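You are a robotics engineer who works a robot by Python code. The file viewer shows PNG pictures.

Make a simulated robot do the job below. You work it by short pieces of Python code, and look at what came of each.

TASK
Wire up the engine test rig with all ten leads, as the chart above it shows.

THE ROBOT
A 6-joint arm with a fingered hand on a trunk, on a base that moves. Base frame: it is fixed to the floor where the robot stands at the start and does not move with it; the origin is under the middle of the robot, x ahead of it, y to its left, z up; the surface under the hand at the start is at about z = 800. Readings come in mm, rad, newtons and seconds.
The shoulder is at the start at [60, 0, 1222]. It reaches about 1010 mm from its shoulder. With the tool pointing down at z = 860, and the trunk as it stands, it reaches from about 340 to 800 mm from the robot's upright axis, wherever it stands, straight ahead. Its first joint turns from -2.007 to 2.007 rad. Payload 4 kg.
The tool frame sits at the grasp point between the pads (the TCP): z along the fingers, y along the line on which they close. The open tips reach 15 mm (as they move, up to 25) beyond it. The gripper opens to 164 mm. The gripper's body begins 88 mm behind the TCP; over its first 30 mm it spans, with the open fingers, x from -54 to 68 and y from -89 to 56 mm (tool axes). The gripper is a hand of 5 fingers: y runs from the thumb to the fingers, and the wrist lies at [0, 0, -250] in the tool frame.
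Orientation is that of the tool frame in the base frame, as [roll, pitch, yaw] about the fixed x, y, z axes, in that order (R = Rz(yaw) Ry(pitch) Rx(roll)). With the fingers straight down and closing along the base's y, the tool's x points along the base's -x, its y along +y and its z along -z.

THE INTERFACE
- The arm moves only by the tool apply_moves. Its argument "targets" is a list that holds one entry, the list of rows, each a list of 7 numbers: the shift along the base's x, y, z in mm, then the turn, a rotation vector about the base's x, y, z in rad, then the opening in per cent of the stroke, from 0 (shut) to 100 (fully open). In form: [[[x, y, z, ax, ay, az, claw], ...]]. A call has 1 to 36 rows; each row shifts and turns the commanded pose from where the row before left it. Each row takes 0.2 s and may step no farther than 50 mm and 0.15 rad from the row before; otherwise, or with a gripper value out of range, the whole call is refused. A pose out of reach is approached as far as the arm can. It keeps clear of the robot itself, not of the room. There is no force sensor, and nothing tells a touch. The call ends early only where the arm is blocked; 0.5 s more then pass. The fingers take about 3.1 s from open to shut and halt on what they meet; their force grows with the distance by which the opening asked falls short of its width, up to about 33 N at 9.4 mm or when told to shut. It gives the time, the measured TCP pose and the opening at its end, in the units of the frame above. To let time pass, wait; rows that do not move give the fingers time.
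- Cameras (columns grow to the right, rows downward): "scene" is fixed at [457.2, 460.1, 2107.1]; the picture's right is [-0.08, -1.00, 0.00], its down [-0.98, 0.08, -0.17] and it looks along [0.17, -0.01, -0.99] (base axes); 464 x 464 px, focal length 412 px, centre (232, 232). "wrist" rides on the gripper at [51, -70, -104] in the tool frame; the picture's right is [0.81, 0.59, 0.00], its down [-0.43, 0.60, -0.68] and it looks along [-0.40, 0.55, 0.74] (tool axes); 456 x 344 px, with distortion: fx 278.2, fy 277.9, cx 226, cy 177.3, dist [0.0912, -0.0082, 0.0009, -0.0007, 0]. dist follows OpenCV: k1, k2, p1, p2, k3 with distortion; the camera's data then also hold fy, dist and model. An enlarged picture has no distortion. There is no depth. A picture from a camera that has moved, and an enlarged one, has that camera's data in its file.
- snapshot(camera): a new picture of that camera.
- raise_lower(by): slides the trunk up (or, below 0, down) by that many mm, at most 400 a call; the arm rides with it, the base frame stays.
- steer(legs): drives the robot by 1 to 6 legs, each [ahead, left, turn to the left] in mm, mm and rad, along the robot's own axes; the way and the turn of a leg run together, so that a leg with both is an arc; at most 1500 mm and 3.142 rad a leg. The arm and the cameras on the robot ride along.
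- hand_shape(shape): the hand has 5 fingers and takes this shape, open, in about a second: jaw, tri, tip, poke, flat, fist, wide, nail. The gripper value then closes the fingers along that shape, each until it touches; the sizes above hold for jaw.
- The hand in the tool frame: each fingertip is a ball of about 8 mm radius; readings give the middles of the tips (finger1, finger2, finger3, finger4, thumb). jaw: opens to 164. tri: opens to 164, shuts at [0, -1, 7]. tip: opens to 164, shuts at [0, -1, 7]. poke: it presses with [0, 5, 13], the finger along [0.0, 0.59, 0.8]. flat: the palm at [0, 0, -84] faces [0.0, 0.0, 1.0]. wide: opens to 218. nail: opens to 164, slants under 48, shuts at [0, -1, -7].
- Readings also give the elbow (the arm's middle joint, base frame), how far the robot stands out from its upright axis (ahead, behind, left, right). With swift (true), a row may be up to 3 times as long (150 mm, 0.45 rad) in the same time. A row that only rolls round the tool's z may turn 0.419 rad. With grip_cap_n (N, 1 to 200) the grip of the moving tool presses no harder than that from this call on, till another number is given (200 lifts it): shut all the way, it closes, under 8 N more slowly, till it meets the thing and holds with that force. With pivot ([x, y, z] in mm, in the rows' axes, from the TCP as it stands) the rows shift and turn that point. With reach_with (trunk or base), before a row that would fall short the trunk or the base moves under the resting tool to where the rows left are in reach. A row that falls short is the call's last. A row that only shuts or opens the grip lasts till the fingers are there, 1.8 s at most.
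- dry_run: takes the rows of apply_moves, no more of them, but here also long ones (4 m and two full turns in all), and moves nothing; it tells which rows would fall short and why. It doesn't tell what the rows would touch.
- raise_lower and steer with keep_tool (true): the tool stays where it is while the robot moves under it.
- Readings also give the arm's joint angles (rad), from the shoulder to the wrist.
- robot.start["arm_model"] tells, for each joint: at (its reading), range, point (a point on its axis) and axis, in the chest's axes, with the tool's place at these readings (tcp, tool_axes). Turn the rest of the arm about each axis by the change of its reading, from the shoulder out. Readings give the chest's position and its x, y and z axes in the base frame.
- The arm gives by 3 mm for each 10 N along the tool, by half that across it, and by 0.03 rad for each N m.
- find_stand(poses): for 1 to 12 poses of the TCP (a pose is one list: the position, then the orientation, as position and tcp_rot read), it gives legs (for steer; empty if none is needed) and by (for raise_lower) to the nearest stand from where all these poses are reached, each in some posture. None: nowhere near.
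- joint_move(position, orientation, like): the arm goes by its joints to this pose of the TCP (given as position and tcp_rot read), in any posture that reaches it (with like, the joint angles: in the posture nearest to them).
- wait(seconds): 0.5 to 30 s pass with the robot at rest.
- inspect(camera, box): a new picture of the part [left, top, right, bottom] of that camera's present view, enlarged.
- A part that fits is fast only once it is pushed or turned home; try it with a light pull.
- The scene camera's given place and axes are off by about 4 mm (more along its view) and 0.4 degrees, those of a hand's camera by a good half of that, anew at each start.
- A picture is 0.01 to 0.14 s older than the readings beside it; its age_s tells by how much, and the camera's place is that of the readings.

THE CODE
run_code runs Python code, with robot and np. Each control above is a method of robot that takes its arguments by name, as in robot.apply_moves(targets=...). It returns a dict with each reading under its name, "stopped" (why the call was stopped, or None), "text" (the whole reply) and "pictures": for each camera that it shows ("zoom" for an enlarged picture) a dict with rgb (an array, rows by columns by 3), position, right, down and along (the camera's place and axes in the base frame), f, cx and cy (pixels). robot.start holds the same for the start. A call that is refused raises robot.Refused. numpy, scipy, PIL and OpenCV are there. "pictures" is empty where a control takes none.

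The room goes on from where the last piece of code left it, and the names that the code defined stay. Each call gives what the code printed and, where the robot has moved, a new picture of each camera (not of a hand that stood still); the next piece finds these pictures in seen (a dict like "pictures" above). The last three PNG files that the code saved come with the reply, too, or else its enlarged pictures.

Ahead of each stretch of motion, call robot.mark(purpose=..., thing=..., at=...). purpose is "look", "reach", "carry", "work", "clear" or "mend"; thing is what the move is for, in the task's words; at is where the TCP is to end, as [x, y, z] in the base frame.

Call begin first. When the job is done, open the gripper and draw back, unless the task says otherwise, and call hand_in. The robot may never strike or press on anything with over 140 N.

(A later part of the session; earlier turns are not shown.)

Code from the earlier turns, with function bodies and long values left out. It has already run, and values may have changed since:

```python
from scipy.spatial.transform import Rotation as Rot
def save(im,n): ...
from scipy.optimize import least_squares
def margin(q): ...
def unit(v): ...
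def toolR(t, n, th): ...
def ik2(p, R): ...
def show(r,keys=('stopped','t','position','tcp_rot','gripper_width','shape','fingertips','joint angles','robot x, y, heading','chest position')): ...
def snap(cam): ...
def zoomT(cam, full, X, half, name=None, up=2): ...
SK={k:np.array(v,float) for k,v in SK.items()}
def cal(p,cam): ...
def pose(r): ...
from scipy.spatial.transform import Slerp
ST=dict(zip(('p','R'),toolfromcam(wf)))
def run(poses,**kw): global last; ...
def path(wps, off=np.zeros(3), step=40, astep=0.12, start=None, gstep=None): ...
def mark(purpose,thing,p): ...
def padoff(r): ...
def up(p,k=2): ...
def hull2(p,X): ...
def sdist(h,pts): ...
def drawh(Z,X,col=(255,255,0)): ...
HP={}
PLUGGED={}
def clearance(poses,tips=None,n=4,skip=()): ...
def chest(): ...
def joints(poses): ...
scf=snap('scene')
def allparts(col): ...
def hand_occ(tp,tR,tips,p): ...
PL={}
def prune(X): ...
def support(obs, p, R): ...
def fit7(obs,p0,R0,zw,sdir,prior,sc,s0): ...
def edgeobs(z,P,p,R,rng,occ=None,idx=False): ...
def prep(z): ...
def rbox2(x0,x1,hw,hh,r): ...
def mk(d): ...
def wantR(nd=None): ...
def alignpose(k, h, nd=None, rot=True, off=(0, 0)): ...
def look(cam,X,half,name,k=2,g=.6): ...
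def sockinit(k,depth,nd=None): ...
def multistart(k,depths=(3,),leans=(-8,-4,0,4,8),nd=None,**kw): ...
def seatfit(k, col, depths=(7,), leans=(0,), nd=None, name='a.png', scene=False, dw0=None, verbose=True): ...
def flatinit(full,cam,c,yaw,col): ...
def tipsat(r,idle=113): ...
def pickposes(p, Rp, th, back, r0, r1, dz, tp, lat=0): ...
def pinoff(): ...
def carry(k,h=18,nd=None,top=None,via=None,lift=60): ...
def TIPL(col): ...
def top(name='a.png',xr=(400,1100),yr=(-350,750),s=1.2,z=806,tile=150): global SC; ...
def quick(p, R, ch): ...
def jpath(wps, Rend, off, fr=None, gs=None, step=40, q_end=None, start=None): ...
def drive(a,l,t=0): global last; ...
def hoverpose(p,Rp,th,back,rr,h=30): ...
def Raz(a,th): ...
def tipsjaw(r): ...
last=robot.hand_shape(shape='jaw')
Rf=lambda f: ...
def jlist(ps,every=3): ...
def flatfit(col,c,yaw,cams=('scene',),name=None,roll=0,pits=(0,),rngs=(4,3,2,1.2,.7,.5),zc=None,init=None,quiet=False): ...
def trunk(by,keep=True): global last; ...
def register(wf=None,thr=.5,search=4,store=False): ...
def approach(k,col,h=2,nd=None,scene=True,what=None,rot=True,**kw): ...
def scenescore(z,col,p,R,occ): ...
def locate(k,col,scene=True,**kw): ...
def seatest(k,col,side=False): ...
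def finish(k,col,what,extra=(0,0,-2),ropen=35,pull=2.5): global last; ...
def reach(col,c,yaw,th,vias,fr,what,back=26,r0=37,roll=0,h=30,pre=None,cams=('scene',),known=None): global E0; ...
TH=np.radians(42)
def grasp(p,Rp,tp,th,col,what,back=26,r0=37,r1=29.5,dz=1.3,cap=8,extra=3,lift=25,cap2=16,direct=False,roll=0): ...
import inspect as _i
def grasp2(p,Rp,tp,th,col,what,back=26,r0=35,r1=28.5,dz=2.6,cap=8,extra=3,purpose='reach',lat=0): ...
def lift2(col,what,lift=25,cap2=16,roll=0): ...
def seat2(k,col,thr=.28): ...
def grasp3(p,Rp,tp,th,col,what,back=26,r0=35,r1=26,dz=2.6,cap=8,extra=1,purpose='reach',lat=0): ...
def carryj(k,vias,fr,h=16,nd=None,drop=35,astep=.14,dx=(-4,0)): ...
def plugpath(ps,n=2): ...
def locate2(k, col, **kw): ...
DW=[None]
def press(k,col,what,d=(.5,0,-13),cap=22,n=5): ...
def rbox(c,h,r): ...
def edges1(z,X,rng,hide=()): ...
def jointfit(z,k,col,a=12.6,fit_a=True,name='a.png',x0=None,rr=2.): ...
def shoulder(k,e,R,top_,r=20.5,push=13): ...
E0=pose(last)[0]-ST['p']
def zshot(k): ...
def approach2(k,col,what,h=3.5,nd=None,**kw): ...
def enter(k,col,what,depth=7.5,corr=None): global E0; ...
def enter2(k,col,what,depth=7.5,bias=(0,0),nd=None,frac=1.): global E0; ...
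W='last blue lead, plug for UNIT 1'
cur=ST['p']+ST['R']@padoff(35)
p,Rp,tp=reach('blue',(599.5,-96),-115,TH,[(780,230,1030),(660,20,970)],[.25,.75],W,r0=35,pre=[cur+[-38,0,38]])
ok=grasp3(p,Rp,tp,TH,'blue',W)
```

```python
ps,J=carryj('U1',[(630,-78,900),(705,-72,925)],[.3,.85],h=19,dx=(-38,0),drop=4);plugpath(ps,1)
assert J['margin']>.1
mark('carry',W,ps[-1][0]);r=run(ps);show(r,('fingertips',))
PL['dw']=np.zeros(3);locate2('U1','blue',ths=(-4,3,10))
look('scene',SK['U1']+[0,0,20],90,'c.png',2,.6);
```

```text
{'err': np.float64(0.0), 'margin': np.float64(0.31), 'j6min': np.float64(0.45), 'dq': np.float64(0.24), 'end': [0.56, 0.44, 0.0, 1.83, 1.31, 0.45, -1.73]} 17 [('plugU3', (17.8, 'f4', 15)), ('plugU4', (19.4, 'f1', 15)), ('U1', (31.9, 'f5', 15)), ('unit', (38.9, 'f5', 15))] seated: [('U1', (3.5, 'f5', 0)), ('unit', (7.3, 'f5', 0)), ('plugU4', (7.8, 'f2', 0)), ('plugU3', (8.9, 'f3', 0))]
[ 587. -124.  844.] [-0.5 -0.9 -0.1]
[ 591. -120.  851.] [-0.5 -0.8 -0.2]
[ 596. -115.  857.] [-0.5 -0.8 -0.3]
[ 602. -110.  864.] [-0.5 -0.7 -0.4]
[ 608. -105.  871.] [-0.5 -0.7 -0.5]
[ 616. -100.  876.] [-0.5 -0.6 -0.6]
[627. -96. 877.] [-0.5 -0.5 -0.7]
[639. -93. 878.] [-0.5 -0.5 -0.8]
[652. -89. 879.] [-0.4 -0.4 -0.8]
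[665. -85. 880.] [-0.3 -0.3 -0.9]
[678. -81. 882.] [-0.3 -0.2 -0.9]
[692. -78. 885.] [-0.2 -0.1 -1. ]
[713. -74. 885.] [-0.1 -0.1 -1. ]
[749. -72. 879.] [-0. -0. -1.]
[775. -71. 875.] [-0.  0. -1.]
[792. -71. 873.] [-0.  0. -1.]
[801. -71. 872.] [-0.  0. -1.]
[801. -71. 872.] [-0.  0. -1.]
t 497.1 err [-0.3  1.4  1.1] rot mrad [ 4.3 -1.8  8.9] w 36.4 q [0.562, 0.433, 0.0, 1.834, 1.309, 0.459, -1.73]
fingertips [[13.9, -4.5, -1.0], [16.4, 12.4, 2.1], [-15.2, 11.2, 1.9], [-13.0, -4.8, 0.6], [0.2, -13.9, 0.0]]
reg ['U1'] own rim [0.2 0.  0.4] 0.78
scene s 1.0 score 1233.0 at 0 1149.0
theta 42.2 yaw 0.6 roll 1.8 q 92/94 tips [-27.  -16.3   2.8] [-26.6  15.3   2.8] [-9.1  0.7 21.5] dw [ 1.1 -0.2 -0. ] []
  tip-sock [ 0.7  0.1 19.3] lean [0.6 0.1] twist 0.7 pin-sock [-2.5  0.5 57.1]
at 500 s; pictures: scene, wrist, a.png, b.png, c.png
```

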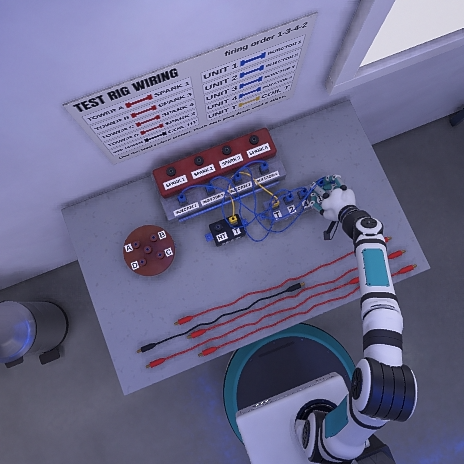

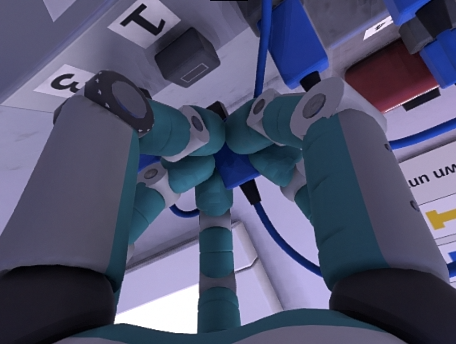

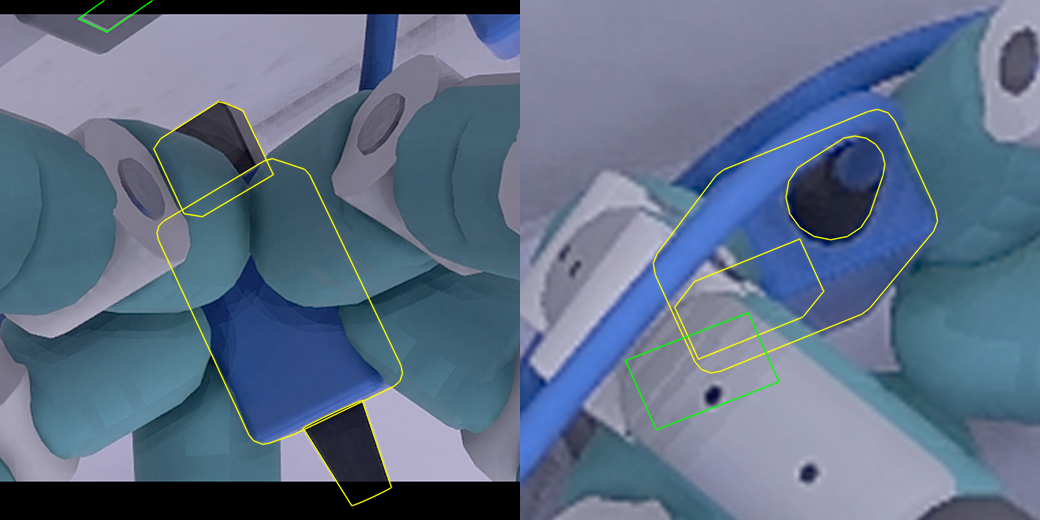

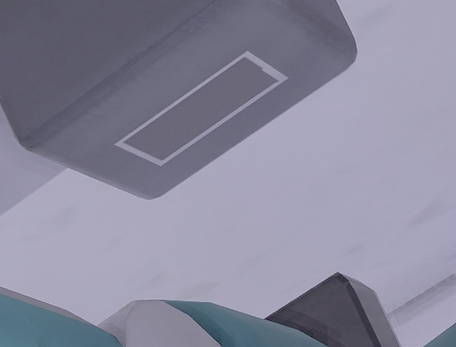

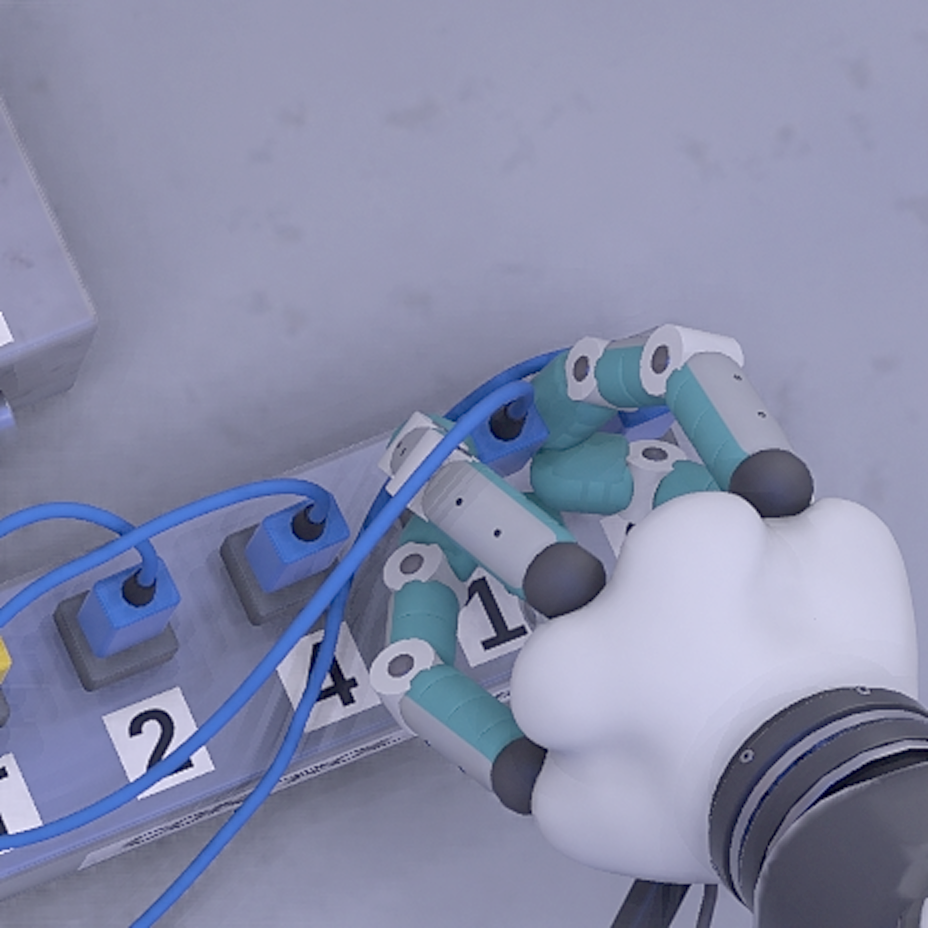

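```python
approach2('U1','blue',W,ths=(0,4))
```

```text
{'err': np.float64(0.0), 'margin': np.float64(0.73), 'j6min': np.float64(0.43), 'dq': np.float64(0.02), 'end': [0.55, 0.46, 0.0, 1.84, 1.35, 0.43, -1.76]} [('plugU3', (12.4, 'f4', 3)), ('plugU4', (14.2, 'f1', 3)), ('U1', (17.2, 'f5', 3)), ('unit', (23.9, 'f5', 3))]
t 501.2 err [0.6 0.6 0. ] rot mrad [-1.7  0.   9.8] w 28.5 q [0.555, 0.456, 0.0, 1.84, 1.342, 0.436, -1.765]
fingertips [[13.6, -5.1, 0.9], [15.7, 10.0, 3.1], [-15.1, 8.5, 3.2], [-12.6, -4.1, 1.3], [-0.1, -11.1, 1.3]]
reg ['U1', 'S4'] own rim [-0.2  0.4 -0.8] 0.63
scene s -1.0 score 962.0 at 0 902.0
theta 51.5 yaw 1.3 roll 1.8 q 89/91 tips [-26.8 -15.7   3.7] [-26.5  15.1   3.9] [-15.4   0.9  20.9] dw [-0.1  0.3 -0.8] []
  tip-sock [5.5 1.2 2.3] lean [9.1 0.7] twist 0.6 pin-sock [-4.1  1.  38.9]
at 504 s; pictures: scene, wrist, a.png, b.png
```

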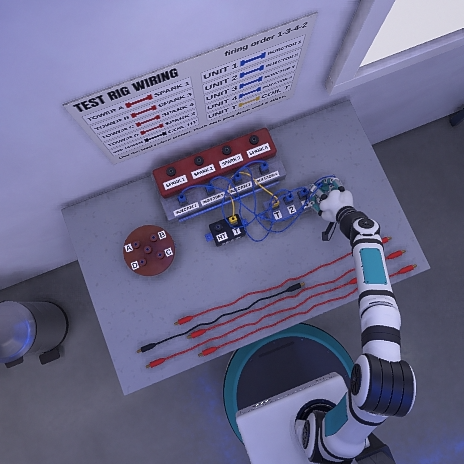

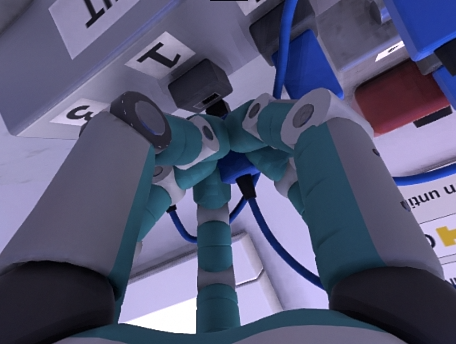

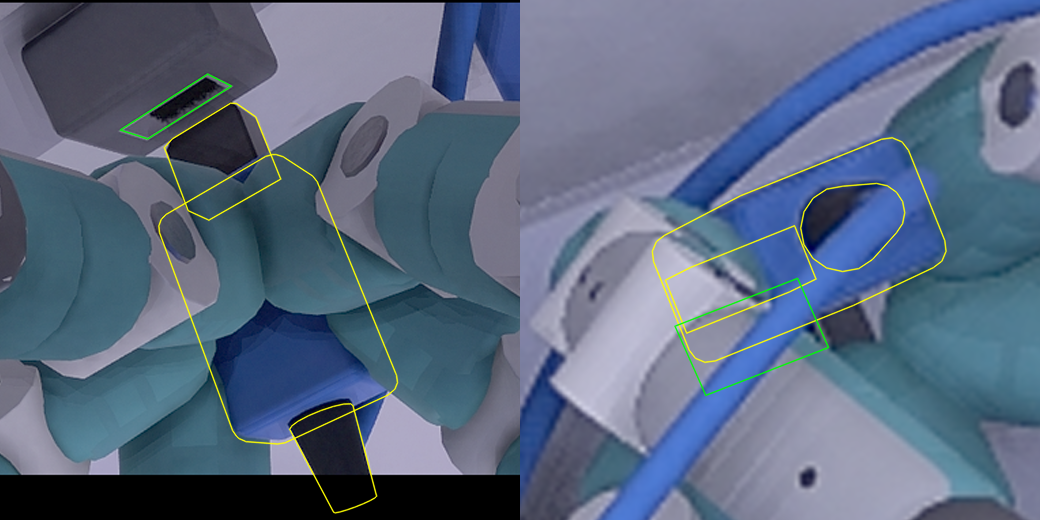

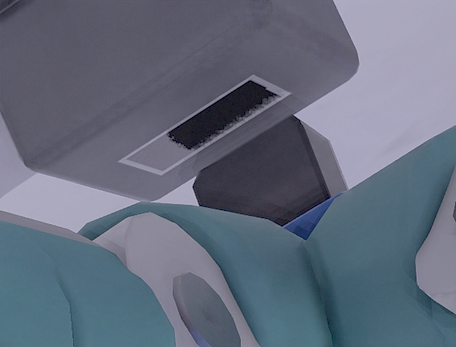

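```python
def realign(k,col,what,h=3.5,nd=None,**kw):
    p1,R1=alignpose(k,h,nd);g=ST['g'];o=HP['p']+HP['R'][:,0]*TIPL(col)
    ps=path([(p1+R1@o,R1,g,6)],off=o,astep=.06);J=joints(ps);print(J,clearance(ps));assert J['margin']>.02
    mark('carry',what,p1);r=run(ps);show(r,('fingertips',));locate2(k,col,**kw)
realign('U1','blue',W,h=4,ths=(0,4))
```

```text
{'err': np.float64(0.0), 'margin': np.float64(0.74), 'j6min': np.float64(0.42), 'dq': np.float64(0.2), 'end': [0.52, 0.46, 0.0, 1.74, 0.79, 0.46, -1.2]} [('plugU3', (12.2, 'f4', 0)), ('plugU4', (14.0, 'f1', 0)), ('U1', (18.4, 'f5', 0)), ('unit', (27.3, 'f5', 0))]
t 505.1 err [ 0.8 -0.   0.5] rot mrad [ 3.4 -5.3  2.6] w 19.4 q [0.524, 0.461, 0.0, 1.744, 0.81, 0.463, -1.216]
fingertips [[12.2, -3.2, 3.0], [15.3, 8.3, 4.8], [-15.2, 8.9, 5.3], [-11.8, -3.5, 3.2], [-0.8, -7.6, 2.5]]
reg ['U1'] own rim [-0.3 -0.6 -0.1] 0.63
scene s 1.5 score 1018.0 at 0 830.0
theta 54.2 yaw 0.5 roll -0.6 q 106/109 tips [-26.  -15.5   3.7] [-26.2  15.    3.2] [-18.7   0.5  18.1] dw [ 1.  -1.  -0.9] []
  tip-sock [ 3.2 -1.   2.5] lean [ 3.1 -0.4] twist 2.1 pin-sock [-2.3 -0.6 39.4]
at 508 s; pictures: scene, wrist, a.png, b.png
```

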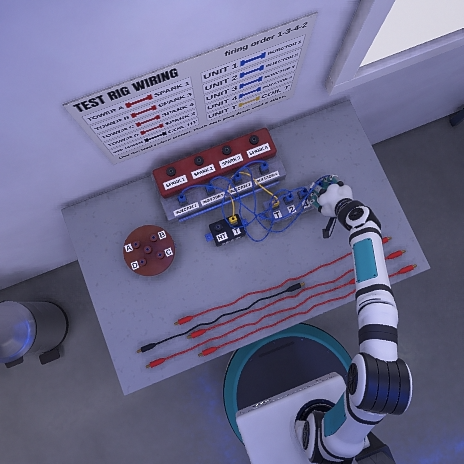

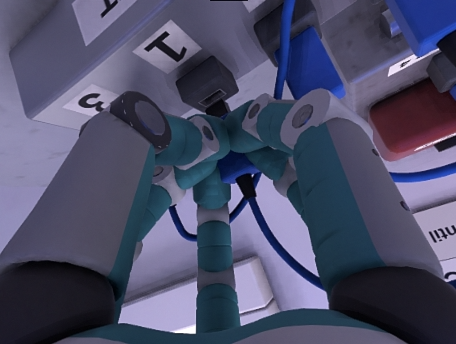

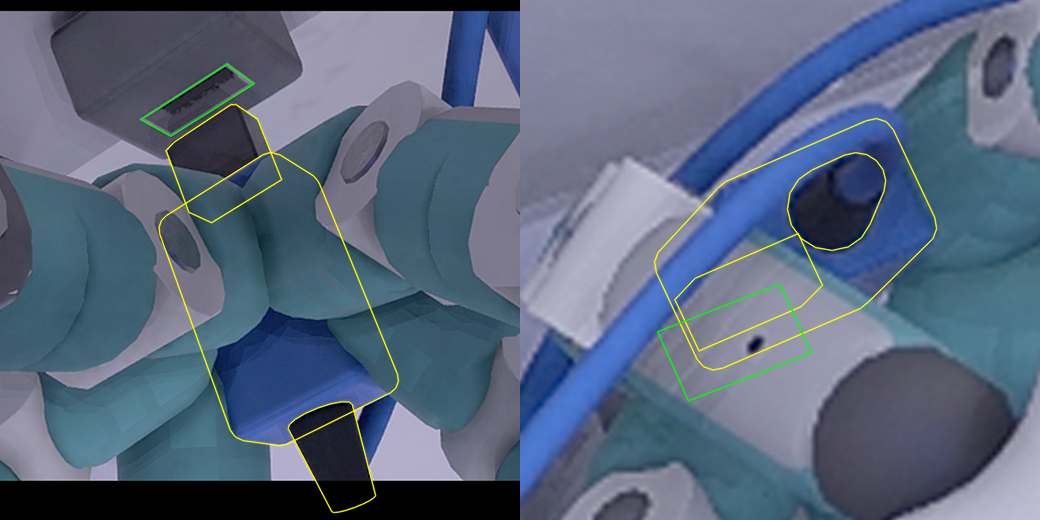

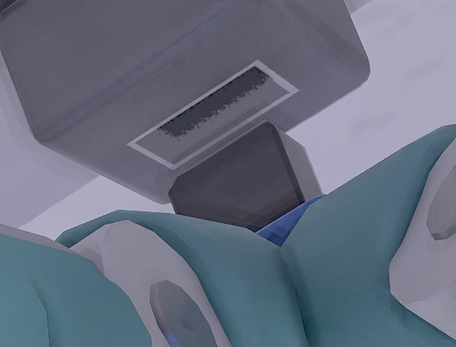

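```python
def enter2(k,col,what,depth=7.5,bias=(0,0),nd=None):
    global E0
    E0=pose(last)[0]-ST['p'];h=(PL['tip']-SK[k])[2];p1,R1=alignpose(k,0,nd,off=bias);L=TIPL(col);o=HP['p']+HP['R'][:,0]*L
    t1=p1+R1@o;t0=ST['p']+ST['R']@o;sl=Slerp([0,1],Rot.from_matrix([ST['R'],R1]));ps=[]
    for f,z in ((.6,max(h*.7,2.3)),(1,max(h*.35,1.8)),(1,.3),(1,-2.5),(1,-5.2),(1,-depth)):
        R=sl(f).as_matrix();t=t0+(t1-t0)*f;t[2]=t1[2]+z;ps.append((t-R@o,R,0))
    mark('work',what,ps[-1][0]);r=run(ps);show(r,('fingertips',));print('gives',pose(r)[0]-ST['p']-E0)
    DW[0]=PL['dw'].copy();hp=dict(HP)
    locate(k,col,scene=False,rim=False,dw0=DW[0],rngs=(1.2,.8,.6,.5));look('wrist',SK[k]+[0,0,4],16,'b.png',1,.5)
enter2('U1','blue',W,bias=(.4,-.1),depth=8)
```

```text
t 509.2 err [-0.   0.8  3.9] rot mrad [ 4.  -5.8  4.5] w 19.5 q [0.508, 0.475, 0.0, 1.719, 0.67, 0.471, -1.051]
fingertips [[12.2, -3.2, 3.0], [15.3, 8.3, 4.8], [-15.2, 8.9, 5.3], [-11.8, -3.5, 3.2], [-0.8, -7.6, 2.5]]
gives [-0.8  0.8  3.4]
theta 54.9 yaw 0.4 roll -0.3 q 91/94 tips [-25.8 -15.5   3.8] [-25.9  15.    3.2] [-18.6   0.6  18.2] dw [ 0.9 -1.  -0.9] []
  tip-sock [-0.3 -1.2 -7.1] lean [ 0.8 -0.2] twist -0.0 pin-sock [-4.3 -0.9 29.7]
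at 510 s; pictures: scene, wrist, a.png, b.png
```

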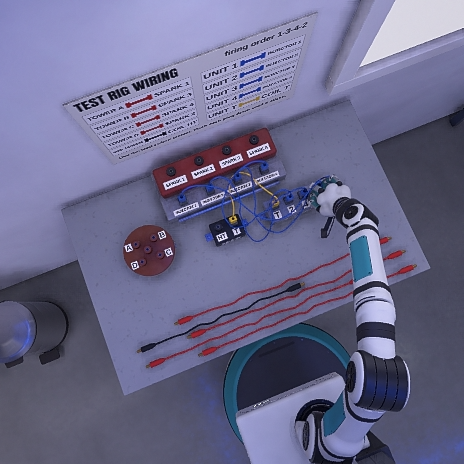

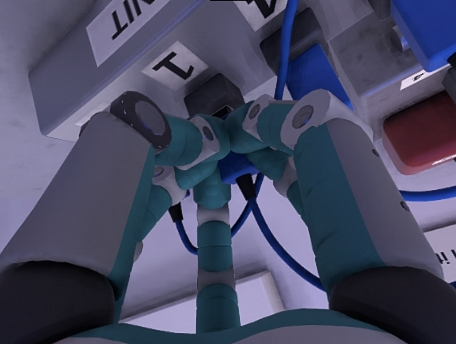

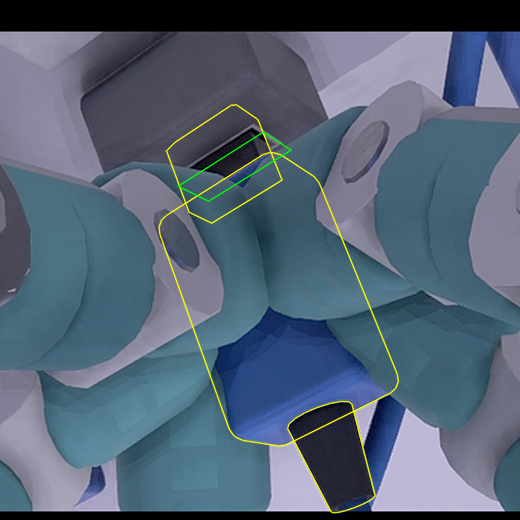

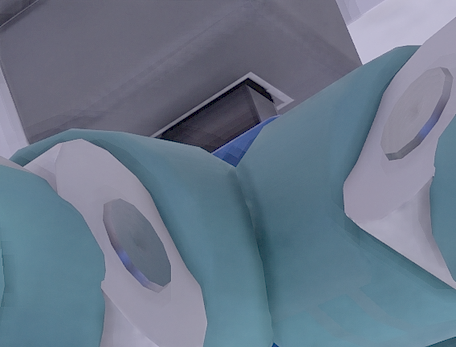

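```python
press('U1','blue',W,d=(.6,0,-14))
```

```text
t 511.5 err [-1.1  0.5  9.7] rot mrad [  4.9 -11.8   7.6] w 17.5 q [0.51, 0.489, 0.0, 1.723, 0.703, 0.457, -1.086]
fingertips [[12.2, -3.2, 3.0], [15.3, 8.3, 4.8], [-15.2, 8.9, 5.3], [-11.0, -2.7, 3.0], [-0.1, -0.1, -1.8]]
gives [-1.9  0.5  9.2]
theta 55.9 yaw 0.9 roll -0.5 q 97/98 tips [-25.5 -15.5   4.3] [-25.9  15.    3.8] [-26.5  -0.3  15.1] dw [ 1.  -1.  -0.9] []
  tip-sock [  1.8  -2.7 -13.4] lean [2.  0.3] twist 0.3 pin-sock [-3.6 -2.7 23.1]
at 512 s; pictures: scene, wrist, a.png, b.png
```

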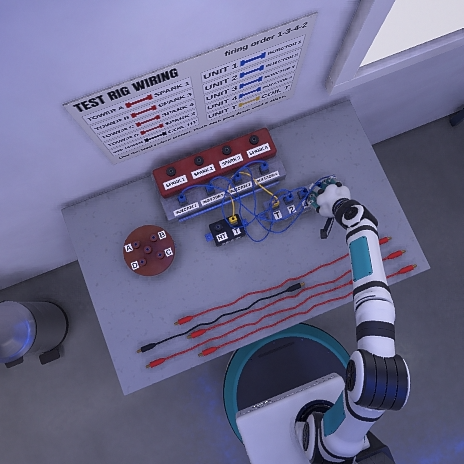

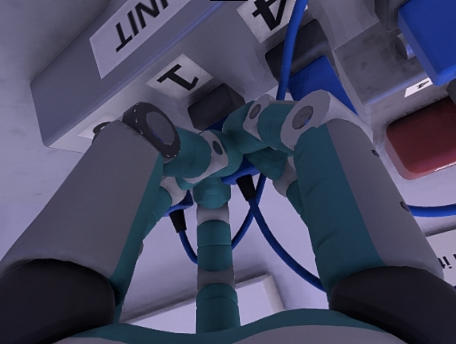

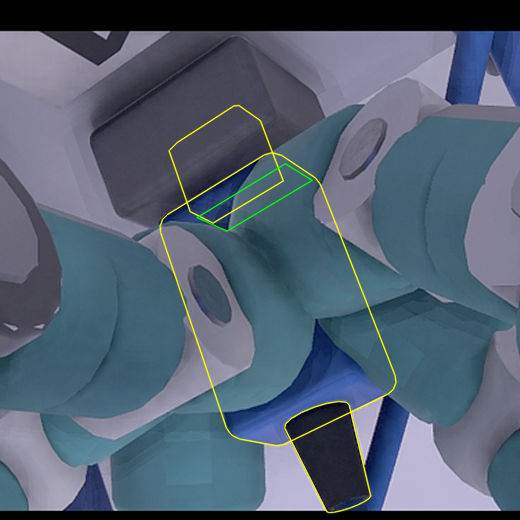

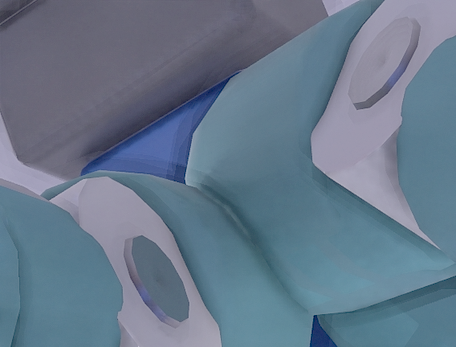

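```python
finish('U1','blue',W,extra=(0,0,-2.5),ropen=33)
show(last,('fingertips',))
x=jointfit(zshot('U1'),'U1','blue')
top('c.png',xr=(440,1080),yr=(-300,700),s=1.3,z=808)
```

```text
t 512.2 err [-1.4  0.5 11.9] rot mrad [  1.9 -14.8   5.7] w 15.6 q [0.51, 0.489, 0.0, 1.726, 0.712, 0.454, -1.096]
t 513.4 err [ 0.5 -0.2  0.9] rot mrad [ 3.  -4.8  5.5] w 8.8 q [0.51, 0.475, 0.0, 1.73, 0.681, 0.466, -1.063]
t 514.7 err [-1.3  0.   0.5] rot mrad [ 3.  -4.8  5.5] w 40.8 q [0.522, 0.436, 0.0, 1.768, 0.688, 0.473, -1.077]
fingertips [[24.8, -8.4, 5.9], [13.7, 24.9, 5.5], [-13.2, 24.2, 3.8], [-24.5, -8.3, 6.1], [0.4, -26.7, 7.4]]
gap 0.25 lean X 2.3 Y 1.8 twist -0.5 off [0. 0.] shift [-0.4 -0.7  0. ] a 12.70 q 212 214 34
at 515 s; pictures: scene, wrist, b.png, a.png, c.png
```

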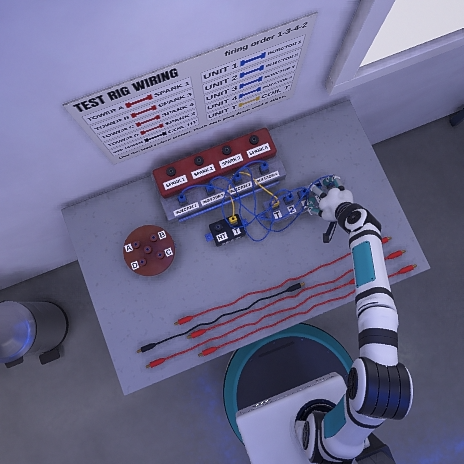

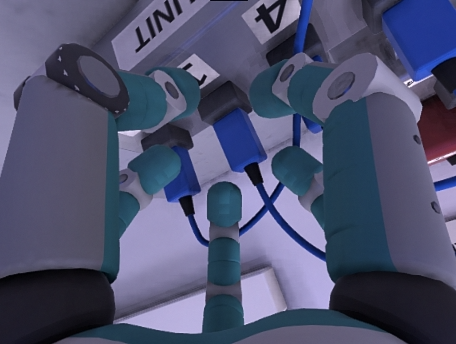

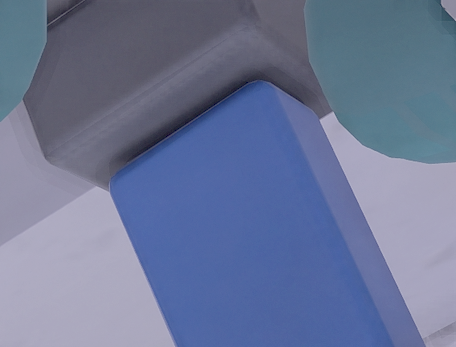

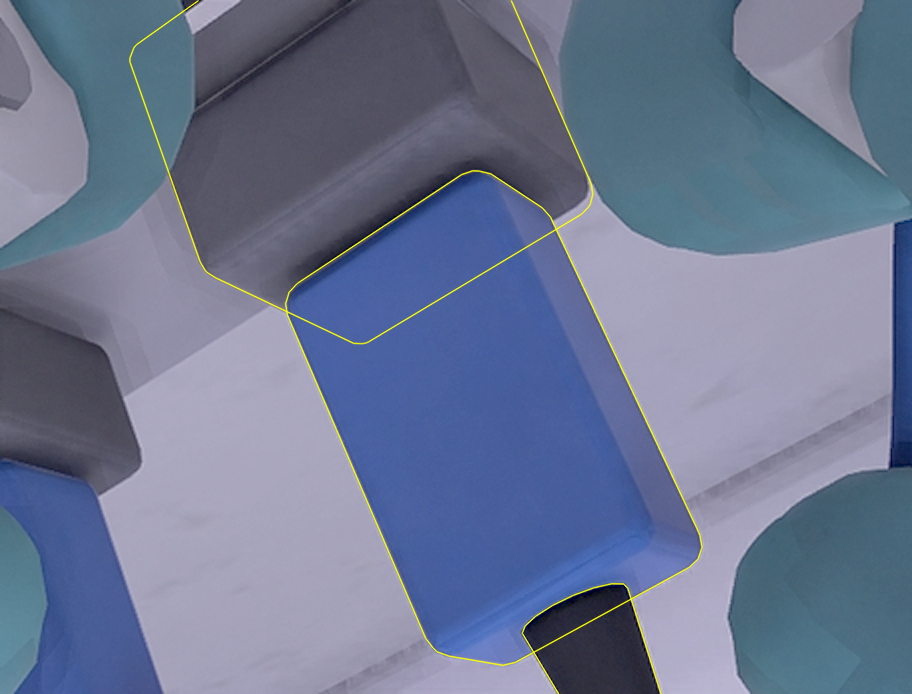

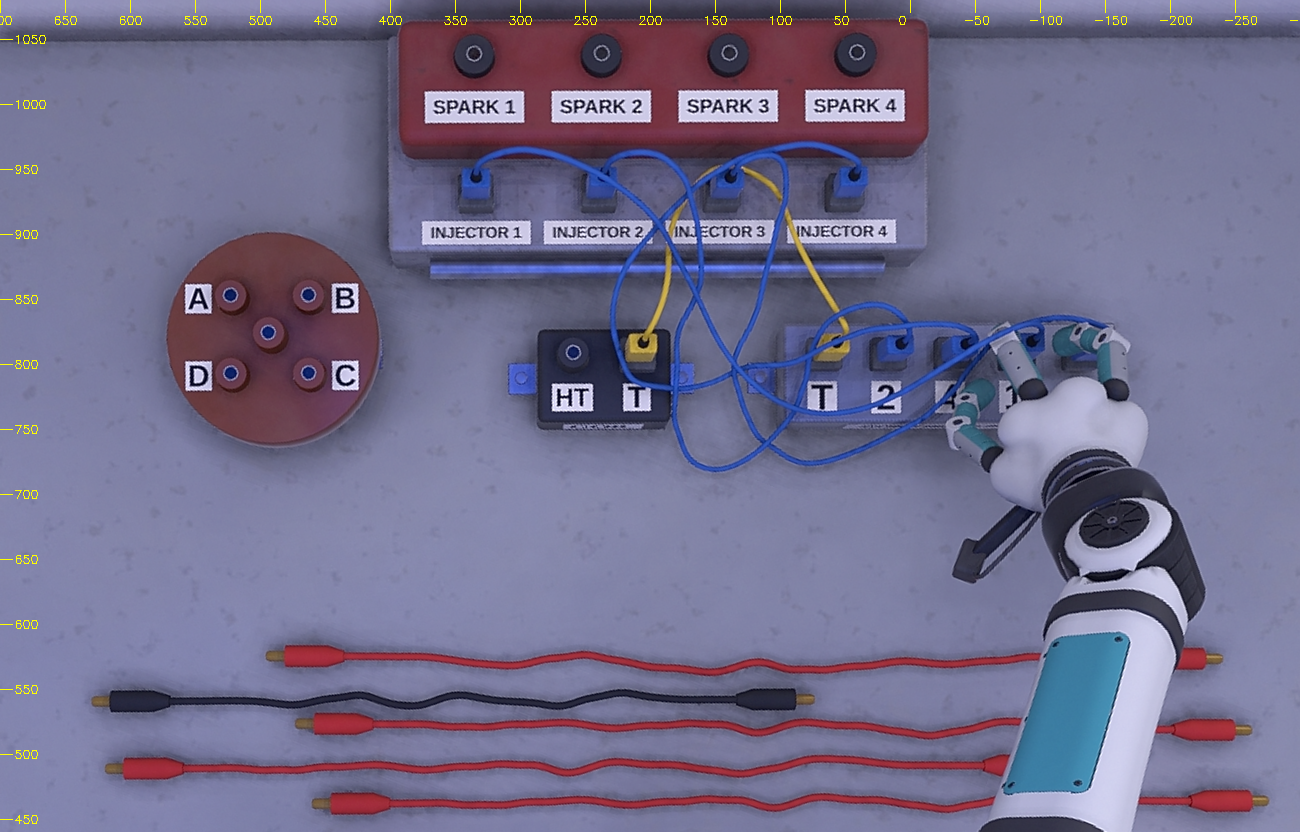

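```python
TIPS_S=[[11.6,-3.9,3.4],[14,7.6,5.],[-14,8.1,4.5],[-12.2,-4.2,3.2],[-0.3,-8.9,1.9]]
def rpose(k,az,th,h=0,back=26,tips=TIPS_S):
    nd=[-np.cos(np.radians(az)),-np.sin(np.radians(az)),0];Rp_=wantR(nd);R=toolR(Rp_[:,0],Rp_[:,2],np.radians(th))
    pin=SK[k]+[0,0,back+h]+2*Rp_[:,2];return pin-R@((np.array(tips[1])+tips[2])/2),R
PL0=dict(PLUGGED);c0,Rc0=chest()
def scan(k,pl,azs=range(-120,121,15),ths=(45,55)):
    PLUGGED.clear();PLUGGED.update(PL0);PLUGGED.update({a:'red' for a in pl});out=[]
    for az in azs:
        o=[]
        for th in ths:
            pp,R=rpose(k,az,th);cl=clearance([(pp,R,0)],TIPS_S,1,skip=(k,))[0]
            b=-unit(R[:,2]*[1,1,0]);cl2=clearance([(pp+[0,0,8]+b*11,R,0)],tipsjaw(31),1,skip=(k,))[0]
            q,e=ik2(Rc0.T@(pp-c0),Rc0.T@R);o.append('%5.1f %s/%s open %5.1f m%.2f j6 %.2f e%d'%(cl[1][0],cl[0],cl[1][1],cl2[1][0],margin(q),q[5],e))
        print(k,pl,az,' | '.join(o))
    PLUGGED.clear();PLUGGED.update(PL0)
scan('TA',['TM'],range(-105,46,15));scan('TB',['TM','TA'],range(-45,106,15));scan('TM',['TA','TB'],range(-30,31,15));scan('TC',['TM','TA','TB'],range(0,76,15));scan('TD',['TM','TA','TB','TC'],range(-75,1,15))
scan('HT',[],range(-60,31,30))
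for k in ('S1','S4'): scan(k,[],(-30,0,30))
```

```text
TA ['TM'] -105  17.2 cap/f5 open  10.0 m-0.47 j6 -1.88 e78 |  16.7 plugTM/f3 open  15.1 m-0.42 j6 -1.84 e62
TA ['TM'] -90  14.4 plugTM/f3 open  10.0 m-0.42 j6 -1.83 e52 |  10.8 plugTM/f3 open  11.3 m-0.38 j6 -1.80 e41
TA ['TM'] -75   8.6 plugTM/f3 open   9.0 m-0.36 j6 -1.78 e23 |   5.5 plugTM/f3 open   7.1 m-0.34 j6 -1.75 e18
TA ['TM'] -60   3.8 plugTM/f3 open   6.3 m-0.18 j6 1.59 e0 |   1.8 plugTM/f3 open   3.3 m-0.15 j6 1.56 e0
TA ['TM'] -45   1.0 plugTM/f3 open   3.6 m0.15 j6 1.26 e0 |   0.3 plugTM/f3 open   2.8 m0.15 j6 1.26 e0
TA ['TM'] -30   0.3 plugTM/f3 open  -0.2 m0.42 j6 0.99 e0 |   0.6 plugTM/f4 open   1.8 m0.39 j6 1.02 e0
TA ['TM'] -15  -9.3 plugTM/f4 open -10.0 m0.68 j6 0.73 e0 |  -9.5 plugTM/f4 open  -8.5 m0.61 j6 0.80 e0
TA ['TM'] 0 -14.9 plugTM/f4 open -11.9 m0.87 j6 0.47 e0 | -14.7 plugTM/f4 open -14.0 m0.81 j6 0.61 e0
TA ['TM'] 15  -4.9 plugTM/f4 open  -2.2 m0.82 j6 0.24 e0 |  -4.8 plugTM/f4 open  -3.8 m0.86 j6 0.47 e0
TA ['TM'] 30  -7.3 plugTM/f5 open  -9.0 m0.81 j6 0.19 e0 |  -7.2 plugTM/f5 open  -4.9 m0.86 j6 0.45 e0
TA ['TM'] 45 -15.9 plugTM/f5 open  -9.1 m0.85 j6 0.40 e0 | -17.4 plugTM/f5 open -11.9 m0.85 j6 0.56 e0
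TB ['TM', 'TA'] -45 -15.9 plugTM/f5 open -13.5 m0.26 j6 1.16 e0 | -17.4 plugTM/f5 open -12.0 m0.26 j6 1.16 e0
TB ['TM', 'TA'] -30  -7.0 plugTM/f5 open  -9.1 m0.51 j6 0.90 e0 |  -6.9 plugTM/f5 open  -5.2 m0.48 j6 0.93 e0
TB ['TM', 'TA'] -15  -4.9 plugTM/f1 open  -1.9 m0.77 j6 0.65 e0 |  -4.8 plugTM/f1 open  -3.5 m0.69 j6 0.72 e0
TB ['TM', 'TA'] 0 -14.4 plugTM/f1 open -11.7 m0.80 j6 0.39 e0 | -14.2 plugTM/f1 open -13.8 m0.83 j6 0.53 e0
TB ['TM', 'TA'] 15  -9.3 plugTM/f1 open -10.3 m0.76 j6 0.16 e0 |  -9.4 plugTM/f1 open  -8.7 m0.80 j6 0.42 e0
TB ['TM', 'TA'] 30   0.1 plugTM/f2 open  -0.4 m0.77 j6 0.21 e0 |   0.4 plugTM/f1 open   1.5 m0.81 j6 0.44 e0
TB ['TM', 'TA'] 45   0.8 plugTM/f2 open   3.6 m0.81 j6 0.46 e0 |   0.3 plugTM/f2 open   2.9 m0.84 j6 0.58 e0
TB ['TM', 'TA'] 60   3.7 plugTM/f2 open   6.2 m0.70 j6 0.71 e0 |   1.7 plugTM/f2 open   3.3 m0.64 j6 0.77 e0
TB ['TM', 'TA'] 75   8.6 plugTM/f2 open   9.0 m0.45 j6 0.97 e0 |   5.5 plugTM/f2 open   7.0 m0.43 j6 0.99 e0
TB ['TM', 'TA'] 90  14.3 plugTM/f2 open  10.0 m0.19 j6 1.23 e0 |  10.8 plugTM/f2 open  11.2 m0.20 j6 1.22 e0
TB ['TM', 'TA'] 105  17.2 cap/f5 open  10.0 m-0.10 j6 1.51 e0 |  16.7 plugTM/f2 open  15.1 m-0.06 j6 1.47 e0
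TM ['TA', 'TB'] -30   7.3 plugTA/f2 open   2.9 m0.47 j6 0.95 e0 |   5.3 plugTA/f2 open   7.9 m0.45 j6 0.96 e0
TM ['TA', 'TB'] -15  11.7 plugTA/f2 open   6.0 m0.72 j6 0.69 e0 |   9.2 plugTA/f2 open  10.6 m0.66 j6 0.75 e0
TM ['TA', 'TB'] 0  15.8 plugTA/f2 open  13.6 m0.76 j6 0.44 e0 |  14.4 plugTA/f2 open  14.7 m0.79 j6 0.56 e0
TM ['TA', 'TB'] 15  11.8 plugTB/f3 open   6.2 m0.72 j6 0.20 e0 |   9.1 plugTB/f3 open  10.7 m0.76 j6 0.43 e0
TM ['TA', 'TB'] 30   7.4 plugTB/f3 open   2.9 m0.72 j6 0.17 e0 |   5.4 plugTB/f3 open   7.9 m0.76 j6 0.41 e0
TC ['TM', 'TA', 'TB'] 0  14.3 plugTM/f2 open  10.0 m0.66 j6 0.40 e0 |  10.8 plugTM/f2 open  11.2 m0.71 j6 0.50 e0
TC ['TM', 'TA', 'TB'] 15  17.2 cap/f5 open  10.0 m0.60 j6 0.15 e0 |  16.7 plugTM/f2 open  15.1 m0.67 j6 0.36 e0
TC ['TM', 'TA', 'TB'] 30  17.2 cap/f5 open  10.0 m0.61 j6 0.15 e0 |  22.6 plugTM/f2 open  15.5 m0.67 j6 0.37 e0
TC ['TM', 'TA', 'TB'] 45  17.2 cap/f5 open  10.0 m0.67 j6 0.41 e0 |  23.8 cap/f5 open  15.6 m0.71 j6 0.51 e0
TC ['TM', 'TA', 'TB'] 60  17.2 cap/f5 open  10.0 m0.75 j6 0.66 e0 |  22.0 plugTB/f3 open  15.5 m0.72 j6 0.70 e0
TC ['TM', 'TA', 'TB'] 75  17.2 cap/f5 open  10.0 m0.51 j6 0.90 e0 |  16.7 plugTM/f3 open  15.1 m0.51 j6 0.90 e0
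TD ['TM', 'TA', 'TB', 'TC'] -75  17.2 cap/f5 open  10.0 m-0.39 j6 1.81 e0 |  16.7 plugTM/f2 open  15.1 m-0.28 j6 1.69 e0
TD ['TM', 'TA', 'TB', 'TC'] -60  17.2 cap/f5 open  10.0 m-0.07 j6 1.49 e0 |  22.0 plugTA/f2 open  15.5 m-0.02 j6 1.43 e0
TD ['TM', 'TA', 'TB', 'TC'] -45  17.2 cap/f5 open  10.0 m0.19 j6 1.23 e0 |  23.8 cap/f5 open  15.6 m0.21 j6 1.20 e0
TD ['TM', 'TA', 'TB', 'TC'] -30  17.2 cap/f5 open  10.0 m0.43 j6 0.98 e0 |  22.0 plugTC/f3 open  15.5 m0.43 j6 0.98 e0
TD ['TM', 'TA', 'TB', 'TC'] -15  17.2 cap/f5 open  10.0 m0.68 j6 0.73 e0 |  16.7 plugTM/f3 open  15.1 m0.64 j6 0.77 e0
TD ['TM', 'TA', 'TB', 'TC'] 0  14.4 plugTM/f3 open  10.0 m0.75 j6 0.48 e0 |  10.8 plugTM/f3 open  11.3 m0.78 j6 0.57 e0
HT [] -60  24.0 coil/f5 open  17.4 m0.34 j6 1.07 e0 |  23.5 plugCT/f3 open  23.3 m0.38 j6 1.03 e0
HT [] -30  16.8 plugCT/f3 open  15.7 m0.65 j6 0.60 e0 |  15.4 plugCT/f3 open  17.3 m0.70 j6 0.63 e0
HT [] 0  11.7 plugCT/f4 open  10.9 m0.50 j6 0.10 e0 |  11.8 plugCT/f4 open  13.0 m0.62 j6 0.30 e0
HT [] 30  -8.1 plugCT/f4 open  -7.4 m0.57 j6 0.43 e0 |  -7.6 plugCT/f4 open  -7.1 m0.66 j6 0.48 e0
S1 [] -30  13.1 cover/f5 open   5.9 m0.51 j6 0.90 e0 |  19.6 cover/f5 open  10.8 m0.31 j6 1.10 e0
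S1 [] 0   2.9 plugI1/f5 open  -5.6 m0.97 j6 0.45 e0 |  11.5 plugI1/f5 open   4.2 m0.66 j6 0.75 e0
S1 [] 30  13.1 cover/f5 open   5.9 m0.82 j6 0.59 e0 |  19.6 cover/f5 open  10.8 m0.57 j6 0.84 e0
S4 [] -30  13.1 cover/f5 open   5.9 m0.82 j6 0.59 e0 |  19.6 cover/f5 open  10.8 m0.57 j6 0.84 e0
S4 [] 0   2.9 plugI4/f5 open  -5.6 m0.96 j6 0.46 e0 |  11.5 plugI4/f5 open   4.2 m0.66 j6 0.76 e0
S4 [] 30  13.1 cover/f5 open   5.9 m0.50 j6 0.92 e0 |  19.6 cover/f5 open  10.8 m0.29 j6 1.12 e0
at 515 s; pictures: none, as the robot has not moved
```

```python
W='red lead A-1, plug for SPARK 1'
cur=ST['p']+ST['R']@padoff(33)
p,Rp,tp=reach('red',(573.5,-209),-90,TH,[(690,-110,965),(610,-180,920)],[.3,.8],W,r0=33,back=25,pre=[cur+[-38,0,32]])
top('b.png',xr=(560,1080),yr=(-200,520),s=1.5,z=880)
```

```text
flat red [ 573.2 -225.5  808. ] yaw -90.1 pitch -1.4 roll -0.0 q 118 132
{'err': np.float64(0.0), 'margin': np.float64(0.48), 'j6min': np.float64(0.47), 'dq': np.float64(0.14), 'end': [0.54, 0.38, 0.0, 1.98, -1.13, 0.69, -1.24]} 20 [('plugU1', (27.0, 'f3', 0)), ('table', (30.5, 'f2', 18)), ('plugU4', (31.5, 'f2', 0)), ('plugU3', (33.0, 'f3', 0))] down: [('table', (0.5, 'f2', 0)), ('unit', (124.6, 'f4', 0)), ('U3', (163.1, 'f4', 0)), ('plugU3', (167.0, 'f4', 0))]
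t 519.8 err [0.4 2.5 0.7] rot mrad [4.4 8.  2.4] w 48.8 q [0.538, 0.382, 0.0, 1.979, -1.112, 0.691, -1.258]
flat red [ 573.  -227.1  807.5] yaw -92.0 pitch -5.8 roll -0.0 q 155 155
at 520 s; pictures: scene, wrist, c.png, a.png, b.png
```

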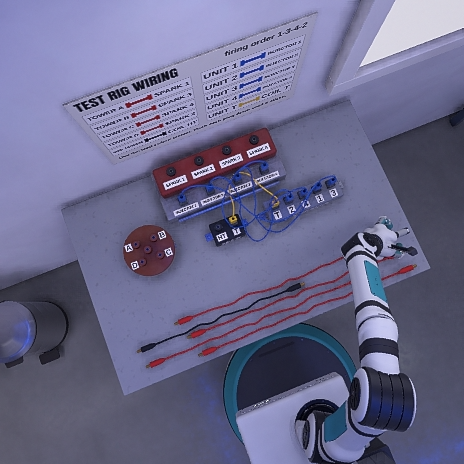

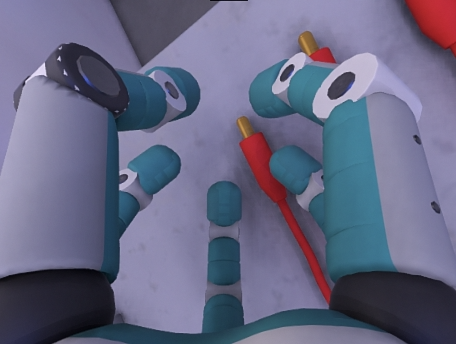

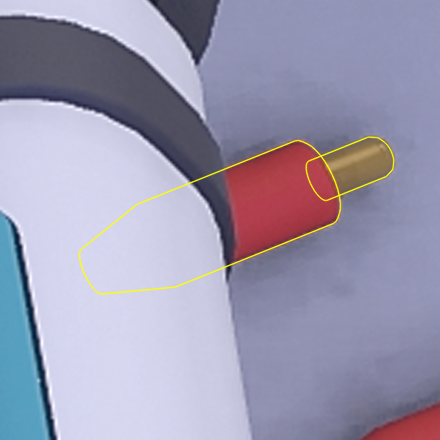

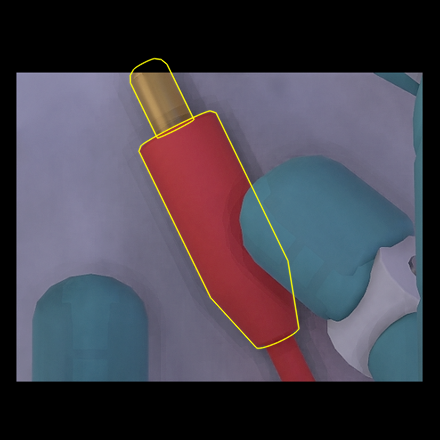

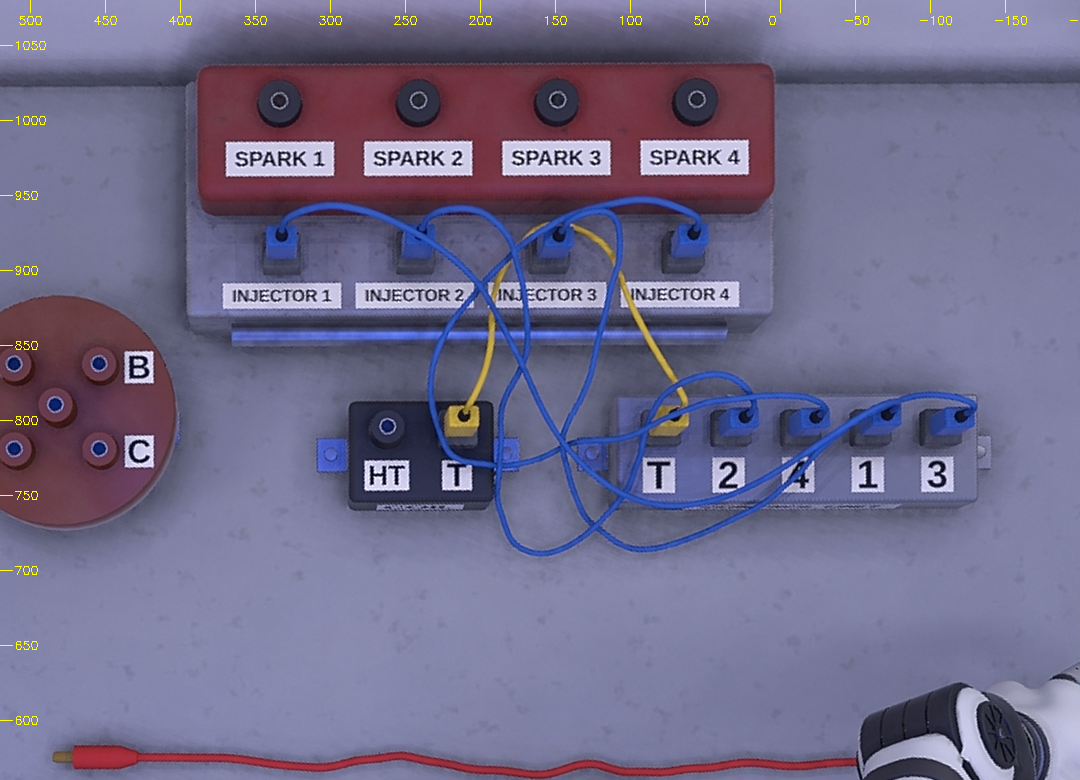

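```python
Zw=look('wrist',p-Rp[:,0]*16,52,'a.png',2,.7)
Zs=look('scene',np.array([576,460,808]),40,'b.png',2,.7)
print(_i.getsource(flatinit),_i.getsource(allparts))
```

```text
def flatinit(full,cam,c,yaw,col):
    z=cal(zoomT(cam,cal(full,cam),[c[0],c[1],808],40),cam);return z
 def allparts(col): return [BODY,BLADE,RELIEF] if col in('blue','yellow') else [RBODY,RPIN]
at 520 s; pictures: a.png, b.png
```

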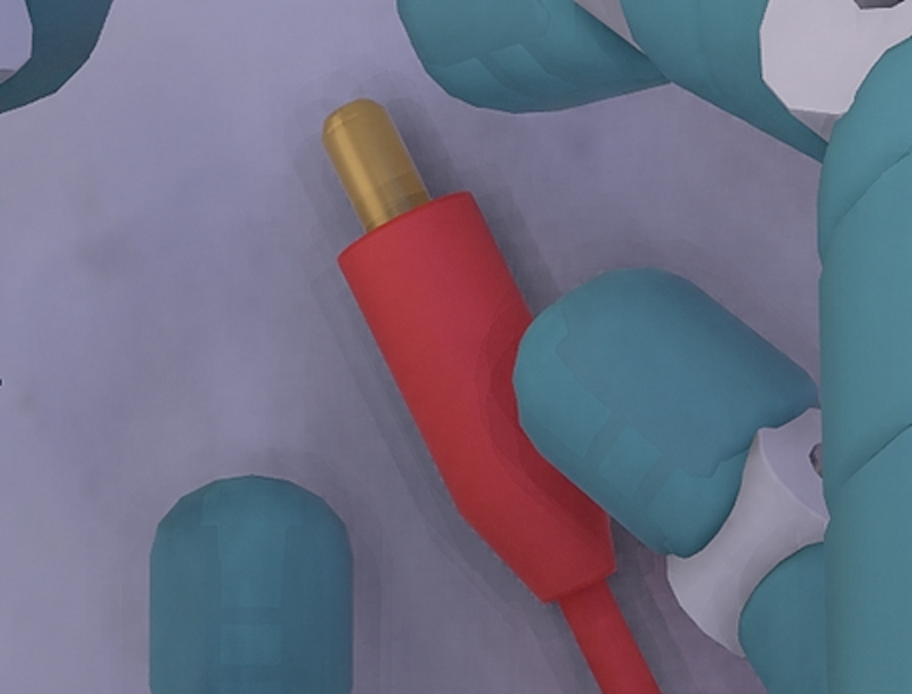

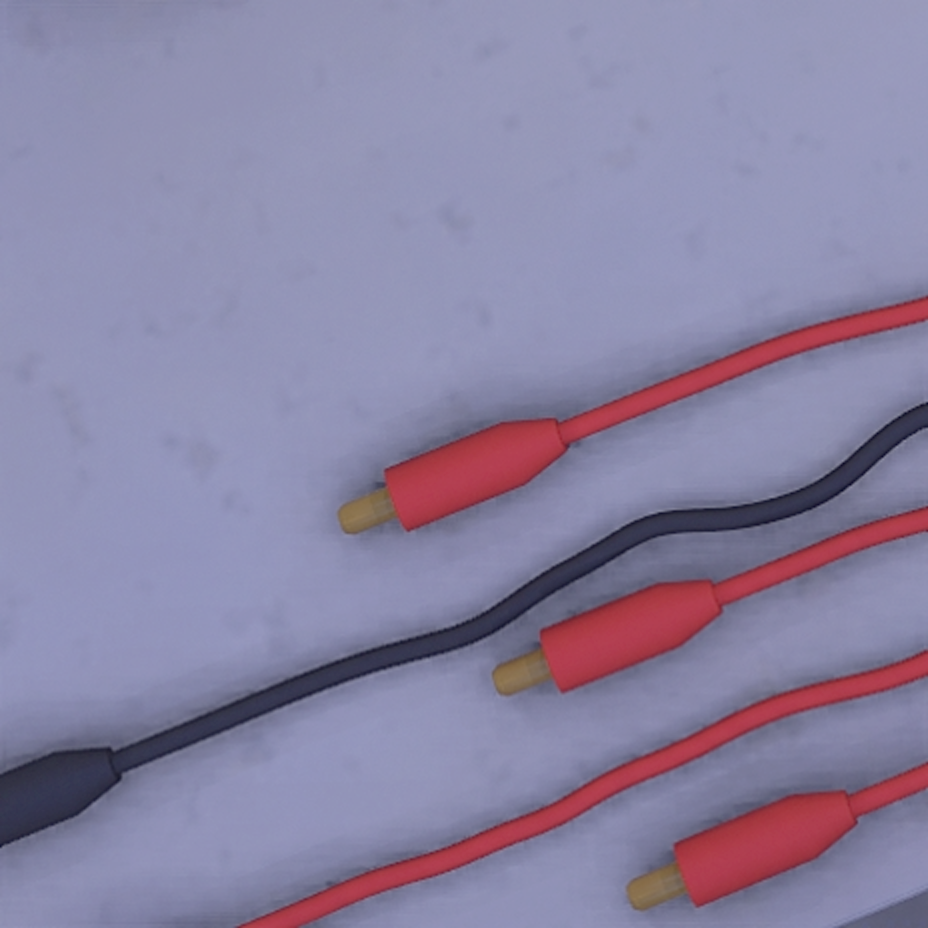

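```python
def lathe(prof,n=32):
    a=np.linspace(0,2*np.pi,n,endpoint=False);return np.array([[x,r*np.cos(t),r*np.sin(t)] for x,r in prof for t in a])
def rmodel(s):
    R_,L1,L2,r2,rp,Lp,ch=s
    return [lathe([(0,R_-.15),(-.2,R_),(-L1,R_),(-L2,r2)]),lathe([(0,rp),(Lp-ch,rp),(Lp,rp-ch*.75)])]
zw=cal(zoomT('wrist',cal(snap('wrist'),'wrist'),p-Rp[:,0]*16,52),'wrist');zs=cal(zoomT('scene',cal(scf,'scene'),np.array([576,460,808]),40),'scene')
init=[(zw,[573,-227,807.5,np.radians(-91),0])]
for c in ((576,460),(523,438),(461,425)):
    pp,RR=flatfit('red',c,np.pi/2,quiet=True);init.append((zs,[*pp,np.arctan2(RR[1,0],RR[0,0]),0]))
x=np.r_[8.4,33,46,4.6,4,14,1.6,np.concatenate([i[1] for i in init])]
def MM(x,i): y=x[7+5*i:12+5*i];return y[:3],Rot.from_euler('ZY',y[3:5]).as_matrix()
for rng in (2,1.2,.8,.5,.4):
    P=rmodel(x[:7]);obs=[edgeobs(z,P,*MM(x,i),rng,idx=True) for i,(z,_) in enumerate(init)];s_=rng/3
    def f(x):
        P=rmodel(x[:7]);res=[]
        for i,ob in enumerate(obs):
            pp,RR=MM(x,i)
            for z,j,c in ob:
                if len(c): res.append(sdist(hull2(z,P[j]@RR.T+pp),c)*np.linalg.norm(z['position']-pp)/z['f'])
        res=np.concatenate(res);y=x[7:].reshape(-1,5)
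        return np.r_[np.sign(res)*s_*np.sqrt(np.log1p((res/s_)**2)),(y[1:,2]-808.3)*5,y[1:,4]*50,(y[0,2]-807.3)*.5,y[0,4]*3]
    s=least_squares(f,x,max_nfev=20,x_scale=np.r_[np.ones(7),np.tile([1,1,1,.03,.03],4)]);x=s.x
print(x[:7].round(2),x[7:].reshape(-1,5).round(3).tolist(),np.sum(abs(s.fun)<.15),len(s.fun))
Z=up(zw,2);pp,RR=MM(x,0)
for X in rmodel(x[:7]): drawh(Z,X@RR.T+pp)
save(Z['rgb'],'a.png')
```

```text
[ 8.4 32.  44.9  4.5  4.1 15.   1.8] [[573.337, -226.394, 806.36, -1.576, 0.001], [575.287, 480.195, 808.301, 1.569, 0.0], [523.349, 457.703, 808.3, 1.562, -0.0], [461.863, 444.825, 808.3, 1.573, 0.0]] 820 832
at 520 s; pictures: a.png
```

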